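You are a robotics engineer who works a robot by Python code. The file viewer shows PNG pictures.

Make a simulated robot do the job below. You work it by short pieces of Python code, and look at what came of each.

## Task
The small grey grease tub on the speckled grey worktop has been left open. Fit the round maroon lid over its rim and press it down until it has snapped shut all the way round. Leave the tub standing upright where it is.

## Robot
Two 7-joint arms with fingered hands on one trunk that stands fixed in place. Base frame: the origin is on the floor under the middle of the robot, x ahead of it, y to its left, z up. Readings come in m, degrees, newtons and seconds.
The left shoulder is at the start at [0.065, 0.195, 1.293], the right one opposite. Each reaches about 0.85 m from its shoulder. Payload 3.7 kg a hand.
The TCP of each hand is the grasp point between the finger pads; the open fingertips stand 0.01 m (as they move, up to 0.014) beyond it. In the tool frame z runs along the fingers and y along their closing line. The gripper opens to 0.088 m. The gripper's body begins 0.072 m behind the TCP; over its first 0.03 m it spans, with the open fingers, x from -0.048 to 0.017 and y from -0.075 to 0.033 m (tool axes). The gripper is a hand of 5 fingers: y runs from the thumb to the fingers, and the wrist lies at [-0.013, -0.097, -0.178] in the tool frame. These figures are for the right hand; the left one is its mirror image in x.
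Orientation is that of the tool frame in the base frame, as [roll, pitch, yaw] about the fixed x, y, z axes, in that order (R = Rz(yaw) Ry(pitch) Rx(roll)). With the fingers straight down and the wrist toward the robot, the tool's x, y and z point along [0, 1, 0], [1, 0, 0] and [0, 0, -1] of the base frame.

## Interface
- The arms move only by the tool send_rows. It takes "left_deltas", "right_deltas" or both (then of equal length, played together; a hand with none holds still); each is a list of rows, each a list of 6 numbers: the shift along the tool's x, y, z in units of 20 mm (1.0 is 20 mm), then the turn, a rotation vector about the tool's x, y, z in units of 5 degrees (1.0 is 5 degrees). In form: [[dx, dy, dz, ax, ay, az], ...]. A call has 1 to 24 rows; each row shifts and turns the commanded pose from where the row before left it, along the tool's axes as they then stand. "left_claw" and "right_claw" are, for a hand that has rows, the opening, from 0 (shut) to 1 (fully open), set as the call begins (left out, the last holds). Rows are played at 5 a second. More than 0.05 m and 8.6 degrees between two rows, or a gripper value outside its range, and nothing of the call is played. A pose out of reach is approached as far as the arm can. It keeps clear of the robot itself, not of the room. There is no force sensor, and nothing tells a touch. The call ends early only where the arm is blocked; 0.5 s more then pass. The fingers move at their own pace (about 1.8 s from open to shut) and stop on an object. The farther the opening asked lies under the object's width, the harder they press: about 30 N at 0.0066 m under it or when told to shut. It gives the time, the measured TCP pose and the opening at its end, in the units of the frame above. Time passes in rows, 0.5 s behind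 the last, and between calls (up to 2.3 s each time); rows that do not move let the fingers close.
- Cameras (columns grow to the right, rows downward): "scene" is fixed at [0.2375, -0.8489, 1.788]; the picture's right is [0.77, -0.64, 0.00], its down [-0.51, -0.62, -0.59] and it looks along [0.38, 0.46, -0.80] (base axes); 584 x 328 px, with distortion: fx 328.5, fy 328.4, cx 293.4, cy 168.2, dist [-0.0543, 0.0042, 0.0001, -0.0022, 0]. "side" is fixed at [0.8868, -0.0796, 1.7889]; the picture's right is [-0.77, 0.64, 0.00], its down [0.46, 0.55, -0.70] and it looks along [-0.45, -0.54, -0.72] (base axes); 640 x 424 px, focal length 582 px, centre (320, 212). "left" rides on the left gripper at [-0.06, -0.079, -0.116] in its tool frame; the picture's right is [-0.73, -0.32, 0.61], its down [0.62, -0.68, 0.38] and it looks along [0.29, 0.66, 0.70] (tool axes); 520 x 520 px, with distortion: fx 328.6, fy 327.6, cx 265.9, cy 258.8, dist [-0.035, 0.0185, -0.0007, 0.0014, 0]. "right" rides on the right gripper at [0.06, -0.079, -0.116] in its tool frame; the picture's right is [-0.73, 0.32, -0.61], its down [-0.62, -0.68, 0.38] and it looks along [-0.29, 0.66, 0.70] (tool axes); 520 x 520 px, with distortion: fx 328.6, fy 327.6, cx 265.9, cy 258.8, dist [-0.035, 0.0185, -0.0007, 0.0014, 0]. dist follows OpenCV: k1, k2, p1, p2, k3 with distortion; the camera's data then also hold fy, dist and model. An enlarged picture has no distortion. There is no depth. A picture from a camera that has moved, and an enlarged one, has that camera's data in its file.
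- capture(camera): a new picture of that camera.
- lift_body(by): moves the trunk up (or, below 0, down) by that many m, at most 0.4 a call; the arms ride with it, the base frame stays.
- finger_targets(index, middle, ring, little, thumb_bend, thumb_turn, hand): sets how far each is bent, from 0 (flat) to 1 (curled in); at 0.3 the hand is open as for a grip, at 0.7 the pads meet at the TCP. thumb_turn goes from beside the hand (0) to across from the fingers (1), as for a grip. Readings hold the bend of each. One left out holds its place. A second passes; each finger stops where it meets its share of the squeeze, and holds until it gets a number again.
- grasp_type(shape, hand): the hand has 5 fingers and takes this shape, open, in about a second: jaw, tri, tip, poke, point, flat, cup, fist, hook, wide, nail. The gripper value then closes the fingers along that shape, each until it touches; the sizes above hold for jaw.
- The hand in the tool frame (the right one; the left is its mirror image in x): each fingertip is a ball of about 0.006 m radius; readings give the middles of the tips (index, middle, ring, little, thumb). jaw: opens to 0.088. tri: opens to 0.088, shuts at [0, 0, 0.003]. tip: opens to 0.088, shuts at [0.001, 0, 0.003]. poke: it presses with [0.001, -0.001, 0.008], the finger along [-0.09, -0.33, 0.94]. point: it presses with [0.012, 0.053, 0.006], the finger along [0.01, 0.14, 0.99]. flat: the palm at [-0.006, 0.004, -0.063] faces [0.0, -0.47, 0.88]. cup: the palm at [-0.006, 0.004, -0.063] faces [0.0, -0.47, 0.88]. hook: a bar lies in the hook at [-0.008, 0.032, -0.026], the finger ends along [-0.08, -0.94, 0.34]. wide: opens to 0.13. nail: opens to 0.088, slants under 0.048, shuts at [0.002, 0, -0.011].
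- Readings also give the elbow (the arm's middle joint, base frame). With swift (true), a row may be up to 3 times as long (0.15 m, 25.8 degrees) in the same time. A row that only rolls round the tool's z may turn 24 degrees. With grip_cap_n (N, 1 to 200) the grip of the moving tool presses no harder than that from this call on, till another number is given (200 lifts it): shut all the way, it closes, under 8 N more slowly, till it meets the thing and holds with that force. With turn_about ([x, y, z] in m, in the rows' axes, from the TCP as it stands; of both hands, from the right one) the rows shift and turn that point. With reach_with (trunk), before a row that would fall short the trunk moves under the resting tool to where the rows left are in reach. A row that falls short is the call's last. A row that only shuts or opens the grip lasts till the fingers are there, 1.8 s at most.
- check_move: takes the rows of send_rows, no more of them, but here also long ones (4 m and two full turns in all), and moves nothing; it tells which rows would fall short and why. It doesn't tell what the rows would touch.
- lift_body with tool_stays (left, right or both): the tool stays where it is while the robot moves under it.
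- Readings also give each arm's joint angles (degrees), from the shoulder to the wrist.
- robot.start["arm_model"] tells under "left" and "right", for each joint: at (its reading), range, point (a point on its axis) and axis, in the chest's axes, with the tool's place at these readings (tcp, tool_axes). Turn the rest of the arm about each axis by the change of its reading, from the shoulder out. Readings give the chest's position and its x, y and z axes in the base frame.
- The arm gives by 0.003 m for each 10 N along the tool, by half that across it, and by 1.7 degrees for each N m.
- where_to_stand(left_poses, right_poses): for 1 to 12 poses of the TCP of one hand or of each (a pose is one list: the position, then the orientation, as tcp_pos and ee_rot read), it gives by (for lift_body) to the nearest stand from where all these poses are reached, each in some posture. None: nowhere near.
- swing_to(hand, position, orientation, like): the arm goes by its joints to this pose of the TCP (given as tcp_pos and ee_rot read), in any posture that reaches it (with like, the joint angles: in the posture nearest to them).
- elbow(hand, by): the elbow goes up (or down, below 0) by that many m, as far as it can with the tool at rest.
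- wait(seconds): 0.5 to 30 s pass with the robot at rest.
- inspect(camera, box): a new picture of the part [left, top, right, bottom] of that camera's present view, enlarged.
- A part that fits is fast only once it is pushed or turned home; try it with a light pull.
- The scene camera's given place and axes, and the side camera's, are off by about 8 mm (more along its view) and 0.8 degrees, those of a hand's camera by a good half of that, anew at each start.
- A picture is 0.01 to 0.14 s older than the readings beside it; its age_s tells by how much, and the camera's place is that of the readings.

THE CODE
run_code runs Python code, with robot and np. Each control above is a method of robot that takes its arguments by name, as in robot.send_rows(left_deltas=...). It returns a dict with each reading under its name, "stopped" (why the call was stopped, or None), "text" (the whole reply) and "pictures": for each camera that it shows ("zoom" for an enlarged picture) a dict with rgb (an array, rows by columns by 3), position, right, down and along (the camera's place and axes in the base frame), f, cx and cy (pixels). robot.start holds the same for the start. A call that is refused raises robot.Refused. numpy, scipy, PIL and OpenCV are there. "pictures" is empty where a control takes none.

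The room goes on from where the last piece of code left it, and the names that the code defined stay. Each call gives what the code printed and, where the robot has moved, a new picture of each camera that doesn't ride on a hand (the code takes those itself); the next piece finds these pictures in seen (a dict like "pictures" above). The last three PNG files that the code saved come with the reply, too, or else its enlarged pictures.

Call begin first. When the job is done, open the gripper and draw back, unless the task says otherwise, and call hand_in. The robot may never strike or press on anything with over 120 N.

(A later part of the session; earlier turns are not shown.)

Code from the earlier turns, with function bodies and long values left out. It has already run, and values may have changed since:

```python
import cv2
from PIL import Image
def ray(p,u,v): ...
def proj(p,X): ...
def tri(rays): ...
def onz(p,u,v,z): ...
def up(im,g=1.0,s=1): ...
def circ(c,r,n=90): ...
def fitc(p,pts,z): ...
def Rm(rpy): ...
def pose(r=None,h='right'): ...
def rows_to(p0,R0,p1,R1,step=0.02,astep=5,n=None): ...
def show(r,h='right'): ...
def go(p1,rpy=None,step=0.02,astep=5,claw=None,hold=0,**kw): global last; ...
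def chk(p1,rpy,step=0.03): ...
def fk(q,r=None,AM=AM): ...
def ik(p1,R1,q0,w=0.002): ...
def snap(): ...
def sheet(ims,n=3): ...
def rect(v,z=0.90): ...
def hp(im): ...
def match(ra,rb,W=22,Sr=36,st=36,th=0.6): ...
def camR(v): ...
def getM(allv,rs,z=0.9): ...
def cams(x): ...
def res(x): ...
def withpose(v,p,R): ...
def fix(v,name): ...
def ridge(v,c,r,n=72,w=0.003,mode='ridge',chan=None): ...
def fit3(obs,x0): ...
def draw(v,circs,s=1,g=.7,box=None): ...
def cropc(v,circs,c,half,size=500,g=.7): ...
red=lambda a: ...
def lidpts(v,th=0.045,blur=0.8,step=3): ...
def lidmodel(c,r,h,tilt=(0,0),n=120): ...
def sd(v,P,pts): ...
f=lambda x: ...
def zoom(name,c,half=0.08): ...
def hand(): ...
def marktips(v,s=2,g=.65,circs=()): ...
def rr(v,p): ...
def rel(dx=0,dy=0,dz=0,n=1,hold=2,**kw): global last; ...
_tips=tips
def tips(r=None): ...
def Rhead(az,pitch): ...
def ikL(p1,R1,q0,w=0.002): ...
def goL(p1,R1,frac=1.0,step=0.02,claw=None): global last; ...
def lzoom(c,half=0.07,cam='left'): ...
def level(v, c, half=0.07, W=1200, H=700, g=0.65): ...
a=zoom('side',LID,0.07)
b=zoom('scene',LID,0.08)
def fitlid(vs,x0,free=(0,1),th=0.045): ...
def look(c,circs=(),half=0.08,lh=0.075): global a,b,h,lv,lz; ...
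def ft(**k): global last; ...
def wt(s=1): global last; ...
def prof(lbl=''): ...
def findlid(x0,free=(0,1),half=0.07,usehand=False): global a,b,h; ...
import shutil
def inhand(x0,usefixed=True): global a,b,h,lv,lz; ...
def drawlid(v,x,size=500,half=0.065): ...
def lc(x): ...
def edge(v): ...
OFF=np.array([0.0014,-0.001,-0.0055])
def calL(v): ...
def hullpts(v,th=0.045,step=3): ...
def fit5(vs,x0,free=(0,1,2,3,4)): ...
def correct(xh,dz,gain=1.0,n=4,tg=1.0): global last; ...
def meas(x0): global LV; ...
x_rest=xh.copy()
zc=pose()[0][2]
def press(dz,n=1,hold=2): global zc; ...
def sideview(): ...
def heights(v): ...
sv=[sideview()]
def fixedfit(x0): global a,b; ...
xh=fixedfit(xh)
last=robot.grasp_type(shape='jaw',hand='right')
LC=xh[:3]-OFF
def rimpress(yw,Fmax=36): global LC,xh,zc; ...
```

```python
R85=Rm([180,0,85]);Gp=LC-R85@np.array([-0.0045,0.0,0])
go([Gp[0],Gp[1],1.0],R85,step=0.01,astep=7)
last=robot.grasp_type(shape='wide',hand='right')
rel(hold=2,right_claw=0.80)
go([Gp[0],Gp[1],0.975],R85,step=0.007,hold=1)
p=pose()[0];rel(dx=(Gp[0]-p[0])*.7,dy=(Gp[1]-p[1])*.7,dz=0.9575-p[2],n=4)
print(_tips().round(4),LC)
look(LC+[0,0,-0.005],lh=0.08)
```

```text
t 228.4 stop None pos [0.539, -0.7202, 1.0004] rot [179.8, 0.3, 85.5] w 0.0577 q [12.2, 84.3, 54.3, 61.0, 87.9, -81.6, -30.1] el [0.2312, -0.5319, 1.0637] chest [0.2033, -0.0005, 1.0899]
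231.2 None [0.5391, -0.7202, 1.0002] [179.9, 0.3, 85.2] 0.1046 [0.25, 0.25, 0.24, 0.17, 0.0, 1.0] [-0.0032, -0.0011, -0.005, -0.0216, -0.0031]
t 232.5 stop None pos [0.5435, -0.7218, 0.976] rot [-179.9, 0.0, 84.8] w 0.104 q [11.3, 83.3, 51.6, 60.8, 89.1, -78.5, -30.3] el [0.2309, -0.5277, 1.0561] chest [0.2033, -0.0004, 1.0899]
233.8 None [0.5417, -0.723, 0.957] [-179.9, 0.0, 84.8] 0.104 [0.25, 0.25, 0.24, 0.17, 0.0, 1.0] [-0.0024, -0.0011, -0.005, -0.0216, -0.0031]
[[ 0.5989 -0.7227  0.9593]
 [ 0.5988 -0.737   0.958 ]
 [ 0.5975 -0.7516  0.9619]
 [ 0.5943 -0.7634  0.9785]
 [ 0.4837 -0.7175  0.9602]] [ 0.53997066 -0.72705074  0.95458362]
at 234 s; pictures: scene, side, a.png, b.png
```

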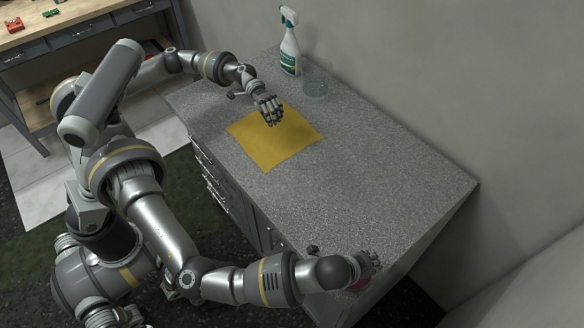

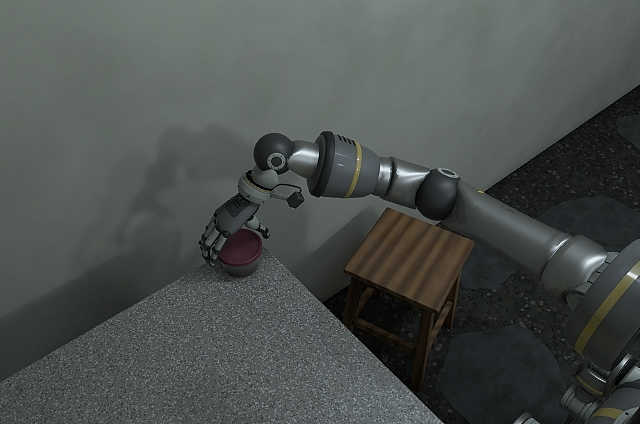

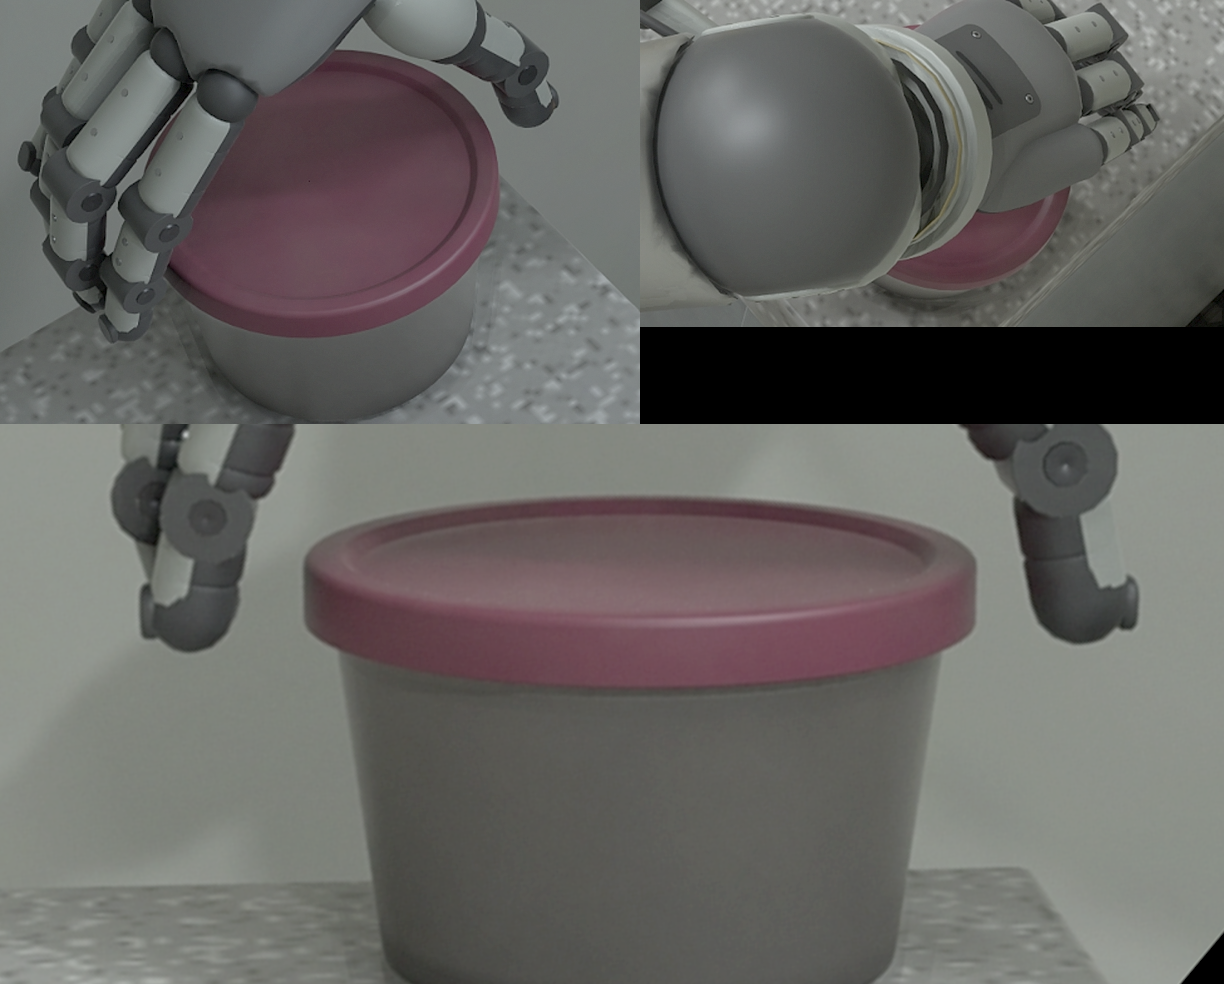

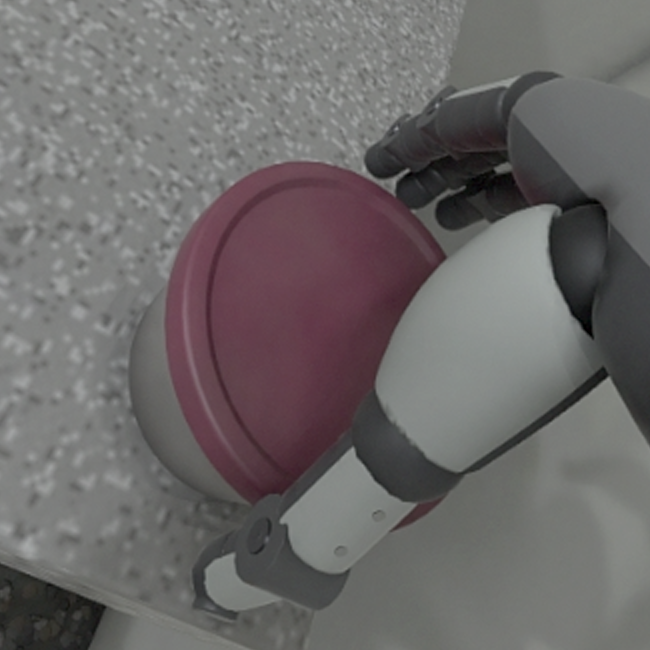

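```python
rel(dz=0.001,hold=1)
rel(hold=8,right_claw=0.55,grip_cap_n=6);wt(1);print(last['right_grip_width'])
s0=sideview()
rel(dz=0.007,n=4,hold=2)
s1=sideview()
Image.fromarray(cv2.resize(np.hstack([up(s0['rgb'],.65),up(s1['rgb'],.65)]),None,fx=.7,fy=.7)).save('c.png')
heights(s0);heights(s1)
look(LC+[0,0,-0.018],lh=0.09)
```

```text
234.4 None [0.5423, -0.7214, 0.9583] [-179.9, 0.0, 84.8] 0.104 [0.25, 0.25, 0.24, 0.17, 0.0, 1.0] [-0.0024, -0.0011, -0.005, -0.0216, -0.0031]
236.9 None [0.5419, -0.7213, 0.9594] [-179.8, 0.0, 84.8] 0.0899 [0.29, 0.3, 0.33, 0.34, 0.33, 0.97] [0.0018, 0.0015, 0.0005, -0.0158, 0.0009]
wait [0.32, 0.3, 0.33, 0.34, 0.28, 0.98] mid [-0.0095, 0.05, 0.0015] th [0.0003, -0.0514, 0.0009]
0.0905
239.2 None [0.5413, -0.7223, 0.9639] [-179.9, 0.0, 84.8] 0.0878 [0.29, 0.31, 0.34, 0.34, 0.3, 0.97] [0.002, 0.0027, 0.0009, -0.0158, 0.0009]
   lid lower edge above tub base (mm, picture): [47.2  44.87 47.24] xc 579 base 770.7
   lid lower edge above tub base (mm, picture): [48.79 46.43 49.02] xc 592 base 764.6
at 239 s; pictures: scene, side, c.png, a.png, b.png
```

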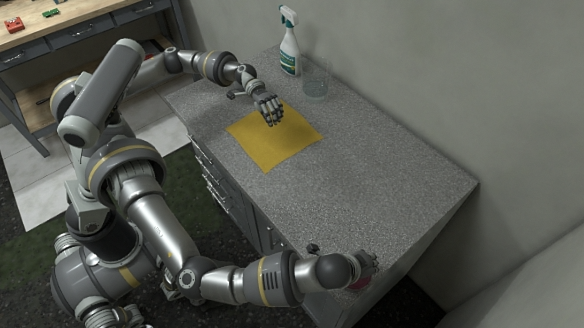

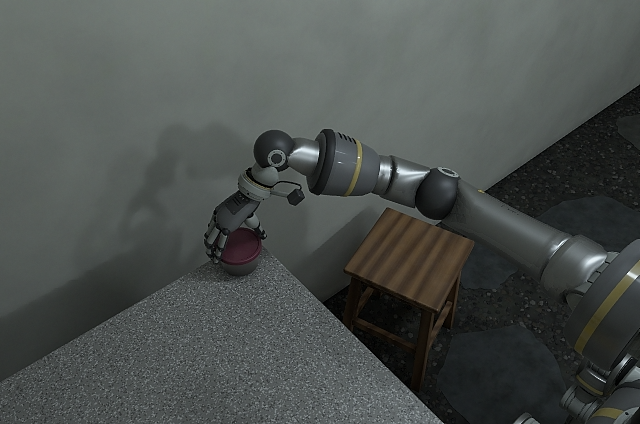

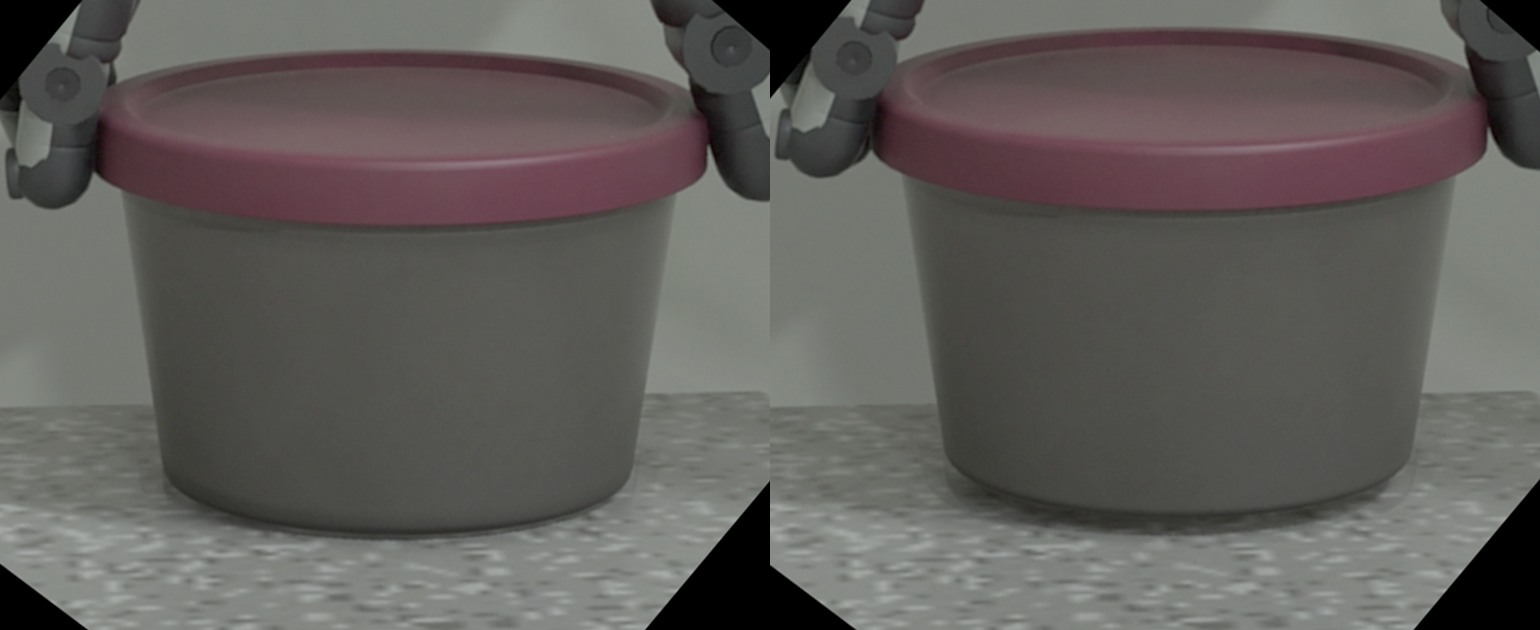

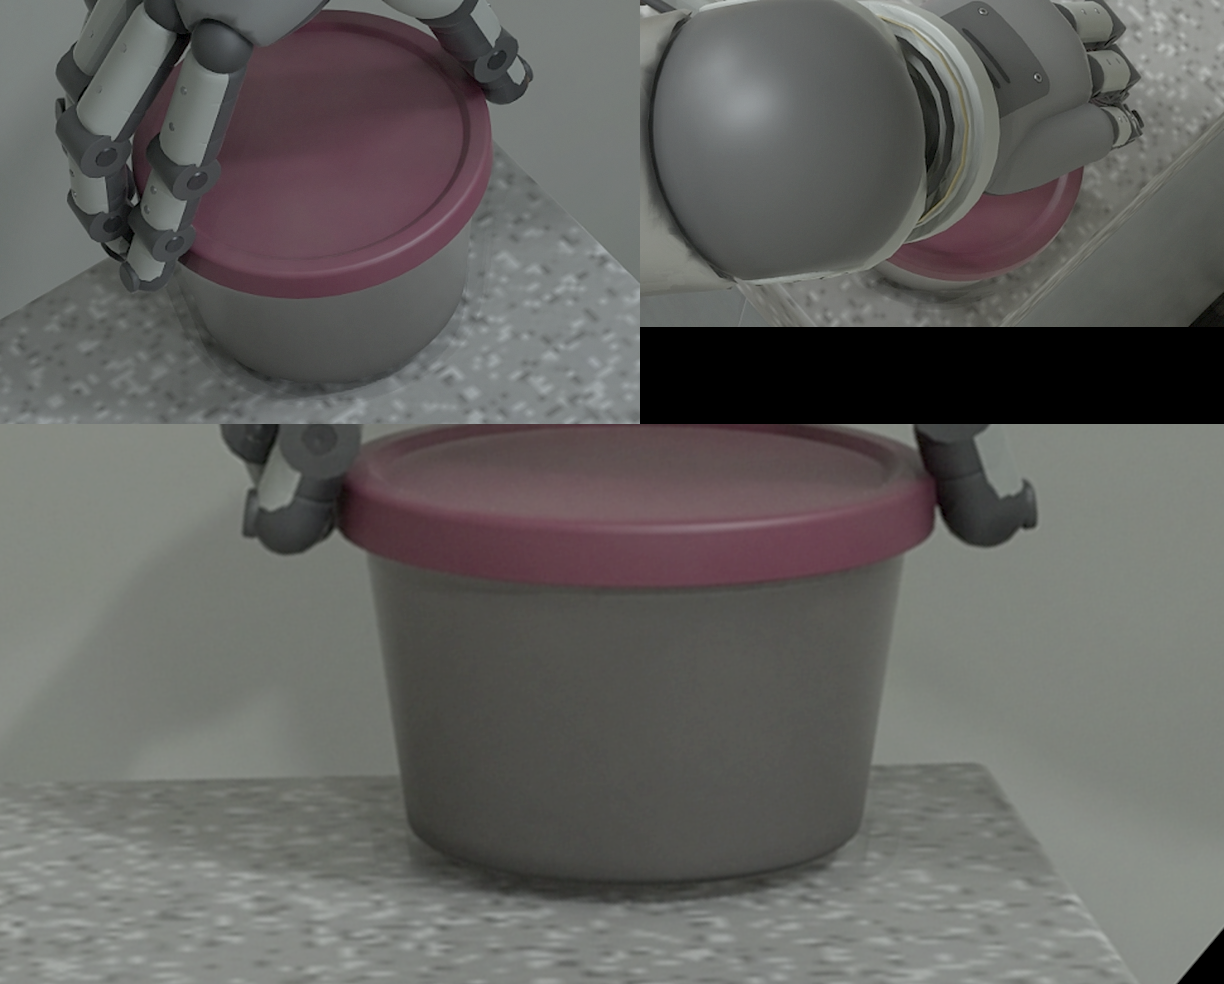

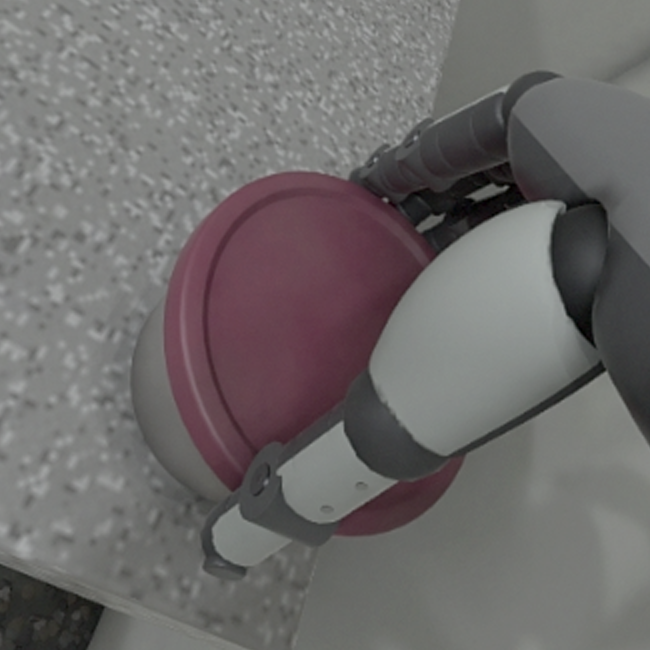

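```python
rel(dx=0.001,dy=-0.002,dz=-0.006,n=4,hold=2)
rel(hold=4,right_claw=0.86,grip_cap_n=200)
if last['right_grip_width']>0.1:
    rel(dz=0.07,n=8,hold=0)
    go([0.50,-0.56,1.08],[180,0,70],step=0.02,hold=2)
xh=fixedfit(xh);LC=xh[:3]-OFF
x5=fit5([a,b],xh)
s2=sideview();heights(s2)
look(LC+[0,0,-0.018],lh=0.09)
Image.fromarray(up(s2['rgb'],.65)).save('c.png')
```

```text
240.5 None [0.5422, -0.7246, 0.9605] [-180.0, 0.0, 84.8] 0.0878 [0.29, 0.31, 0.34, 0.34, 0.27, 0.97] [0.002, 0.0027, 0.001, -0.0158, 0.0009]
242.9 None [0.541, -0.7251, 0.959] [-179.9, 0.0, 84.8] 0.1118 [0.22, 0.22, 0.2, 0.12, 0.0, 1.0] [-0.0048, -0.004, -0.0073, -0.025, -0.0053]
245.0 None [0.5403, -0.7237, 1.0286] [-179.9, 0.0, 84.8] 0.1118 [0.22, 0.22, 0.2, 0.12, 0.0, 1.0] [-0.0048, -0.004, -0.0073, -0.025, -0.0053]
t 247.4 stop None pos [0.501, -0.5619, 1.0826] rot [179.9, 0.1, 70.3] w 0.1118 q [21.1, 74.5, 64.9, 106.3, 71.8, -107.1, 14.5] el [0.2154, -0.5234, 1.0176] chest [0.1991, 0.001, 1.0936]
lid-rim mm [-1.5 -0.2 -6.4] tilt [0. 0.] e 0.18
lid-rim mm [-1.3  0.1 -5.9] tilt [ 0.  -0.1] e 0.09
   lid lower edge above tub base (mm, picture): [46.54 44.17 46.54] xc 589 base 764.8
at 247 s; pictures: scene, side, a.png, b.png, c.png
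```

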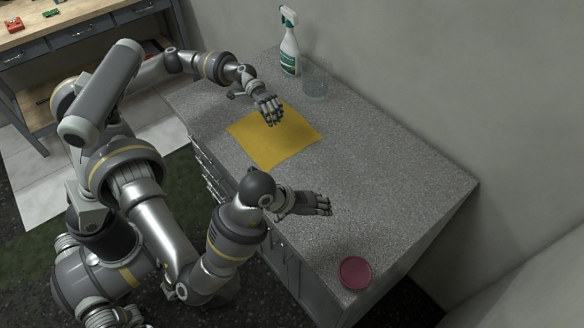

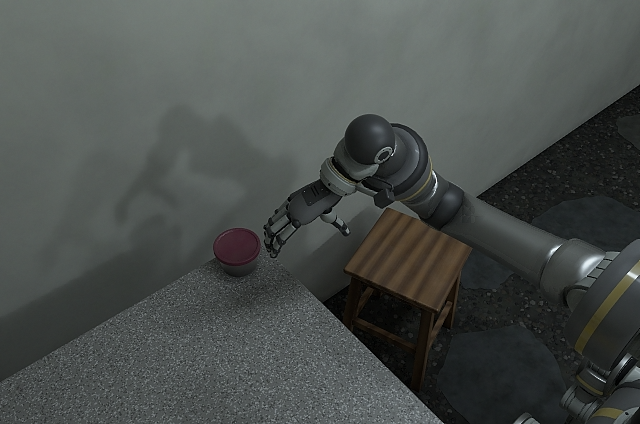

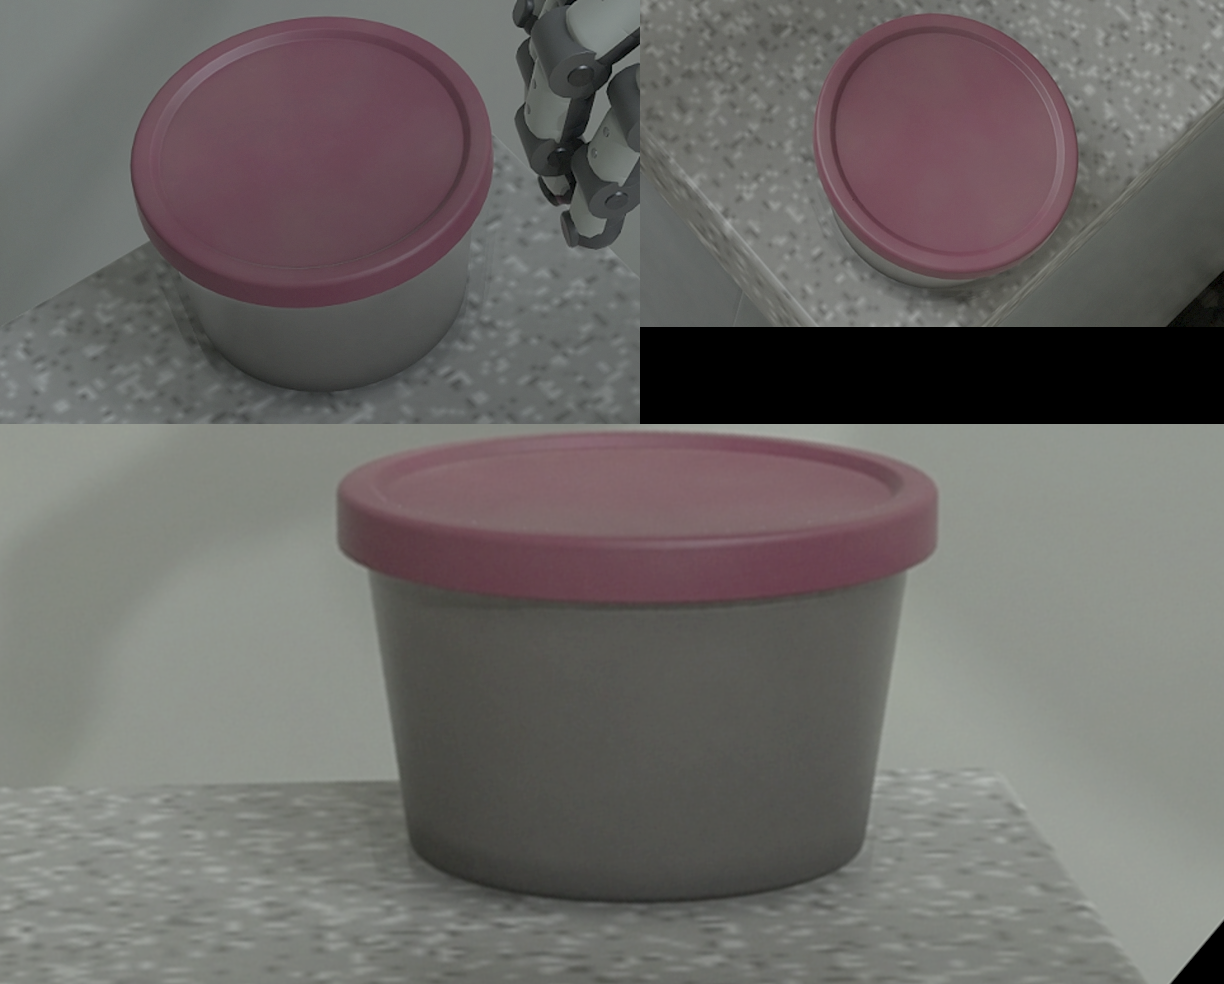

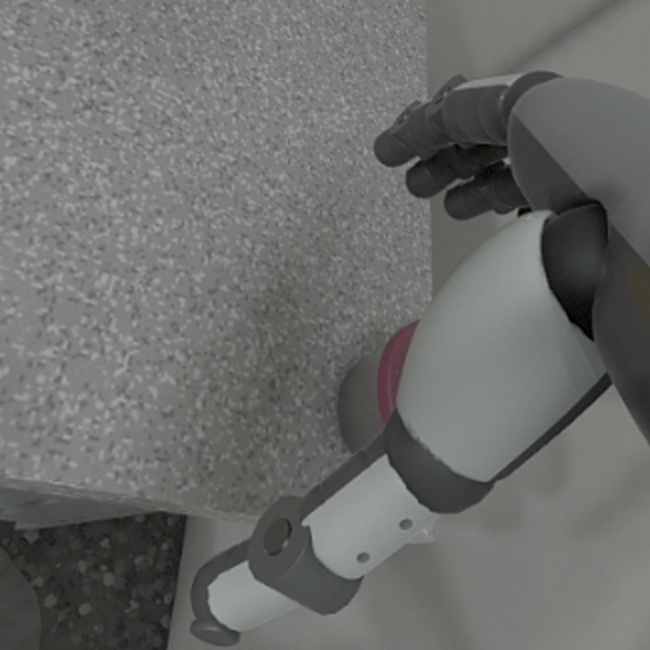

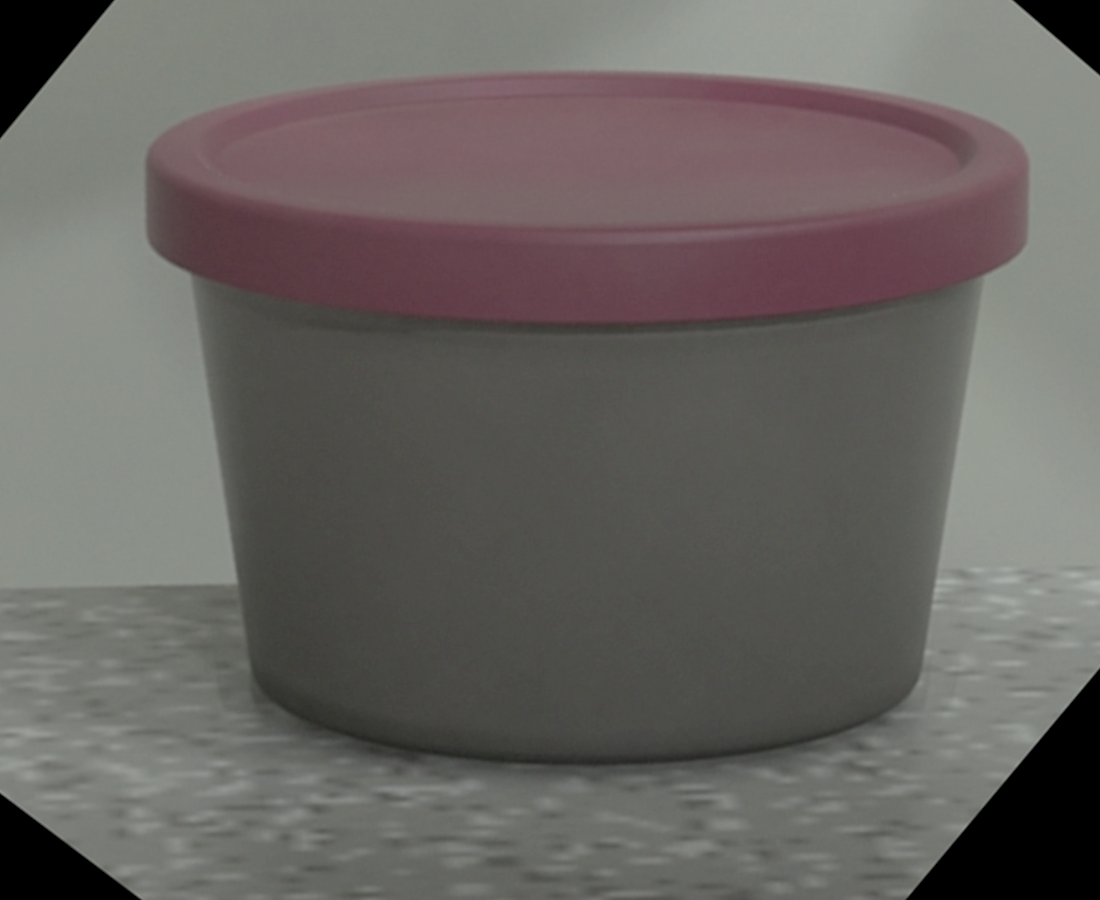

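```python
pL,RL0=pose(h='left')
goL(pL+[-0.02,0.03,0.12],RL0,step=0.02,claw=1.0)
wt(1.5);show(last)
now=robot.capture(camera='scene')['pictures']['scene']['rgb']
Image.fromarray(np.vstack([up(robot.start['pictures']['scene']['rgb'],.8,2),up(now,.8,2)])).save('a.png')
x5=fit5([zoom('side',xh[:3],0.075),zoom('scene',xh[:3],0.09)],xh)
```

```text
t 248.8 stop None pos [0.6246, -0.2319, 1.1491] rot [132.1, -0.3, -9.3] w 0.0814 q [126.5, 10.7, -72.7, 82.2, 142.0, -35.6, -49.6] el [0.5505, 0.2283, 1.1025] chest [0.2009, -0.0, 1.0933]
t 249.7 stop None pos [0.6179, -0.2244, 1.1838] rot [132.1, -0.3, -9.3] w 0.0814 q [129.9, 11.4, -71.1, 82.2, 141.9, -36.9, -45.7] el [0.5482, 0.2335, 1.1219] chest [0.201, -0.0, 1.0932]
wait [0.22, 0.22, 0.2, 0.12, 0.0, 1.0] mid [-0.0095, 0.062, -0.004] th [0.0, -0.0626, -0.0053]
t 251.2 stop None pos [0.501, -0.5619, 1.0828] rot [179.9, 0.1, 70.4] w 0.1118 q [21.1, 74.5, 64.9, 106.2, 71.8, -107.2, 14.4] el [0.2165, -0.5214, 1.021] chest [0.2008, -0.0, 1.0933]
lid-rim mm [-1.4  0.  -6. ] tilt [ 0.  -0.2] e 0.1
at 252 s; pictures: scene, side, a.png
```

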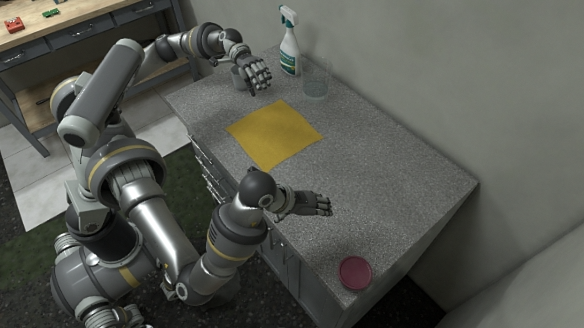

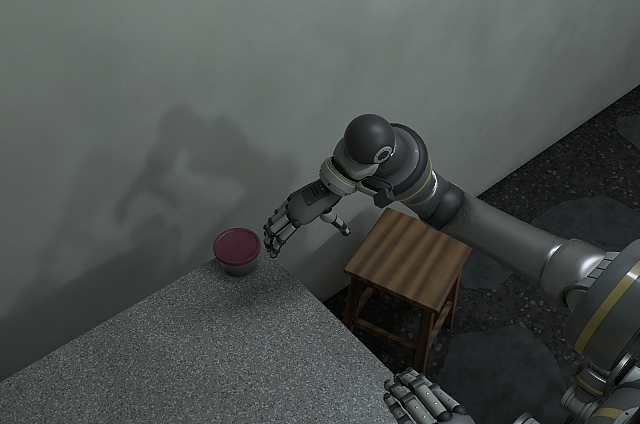

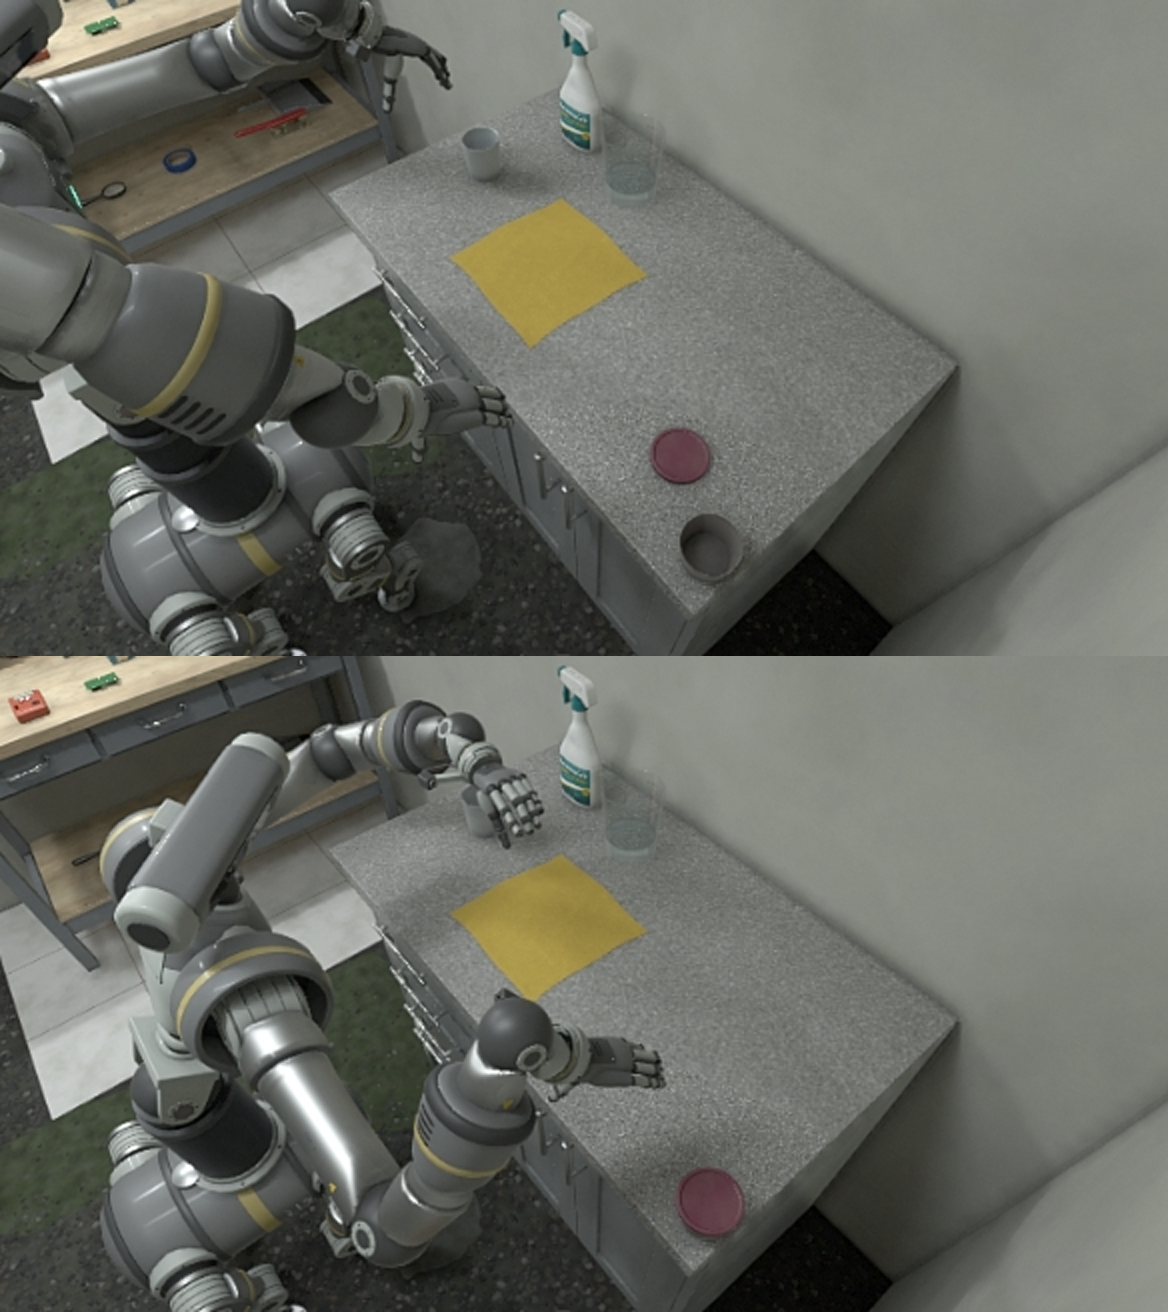

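Request:
hand_in()

```text
Handed in.
```

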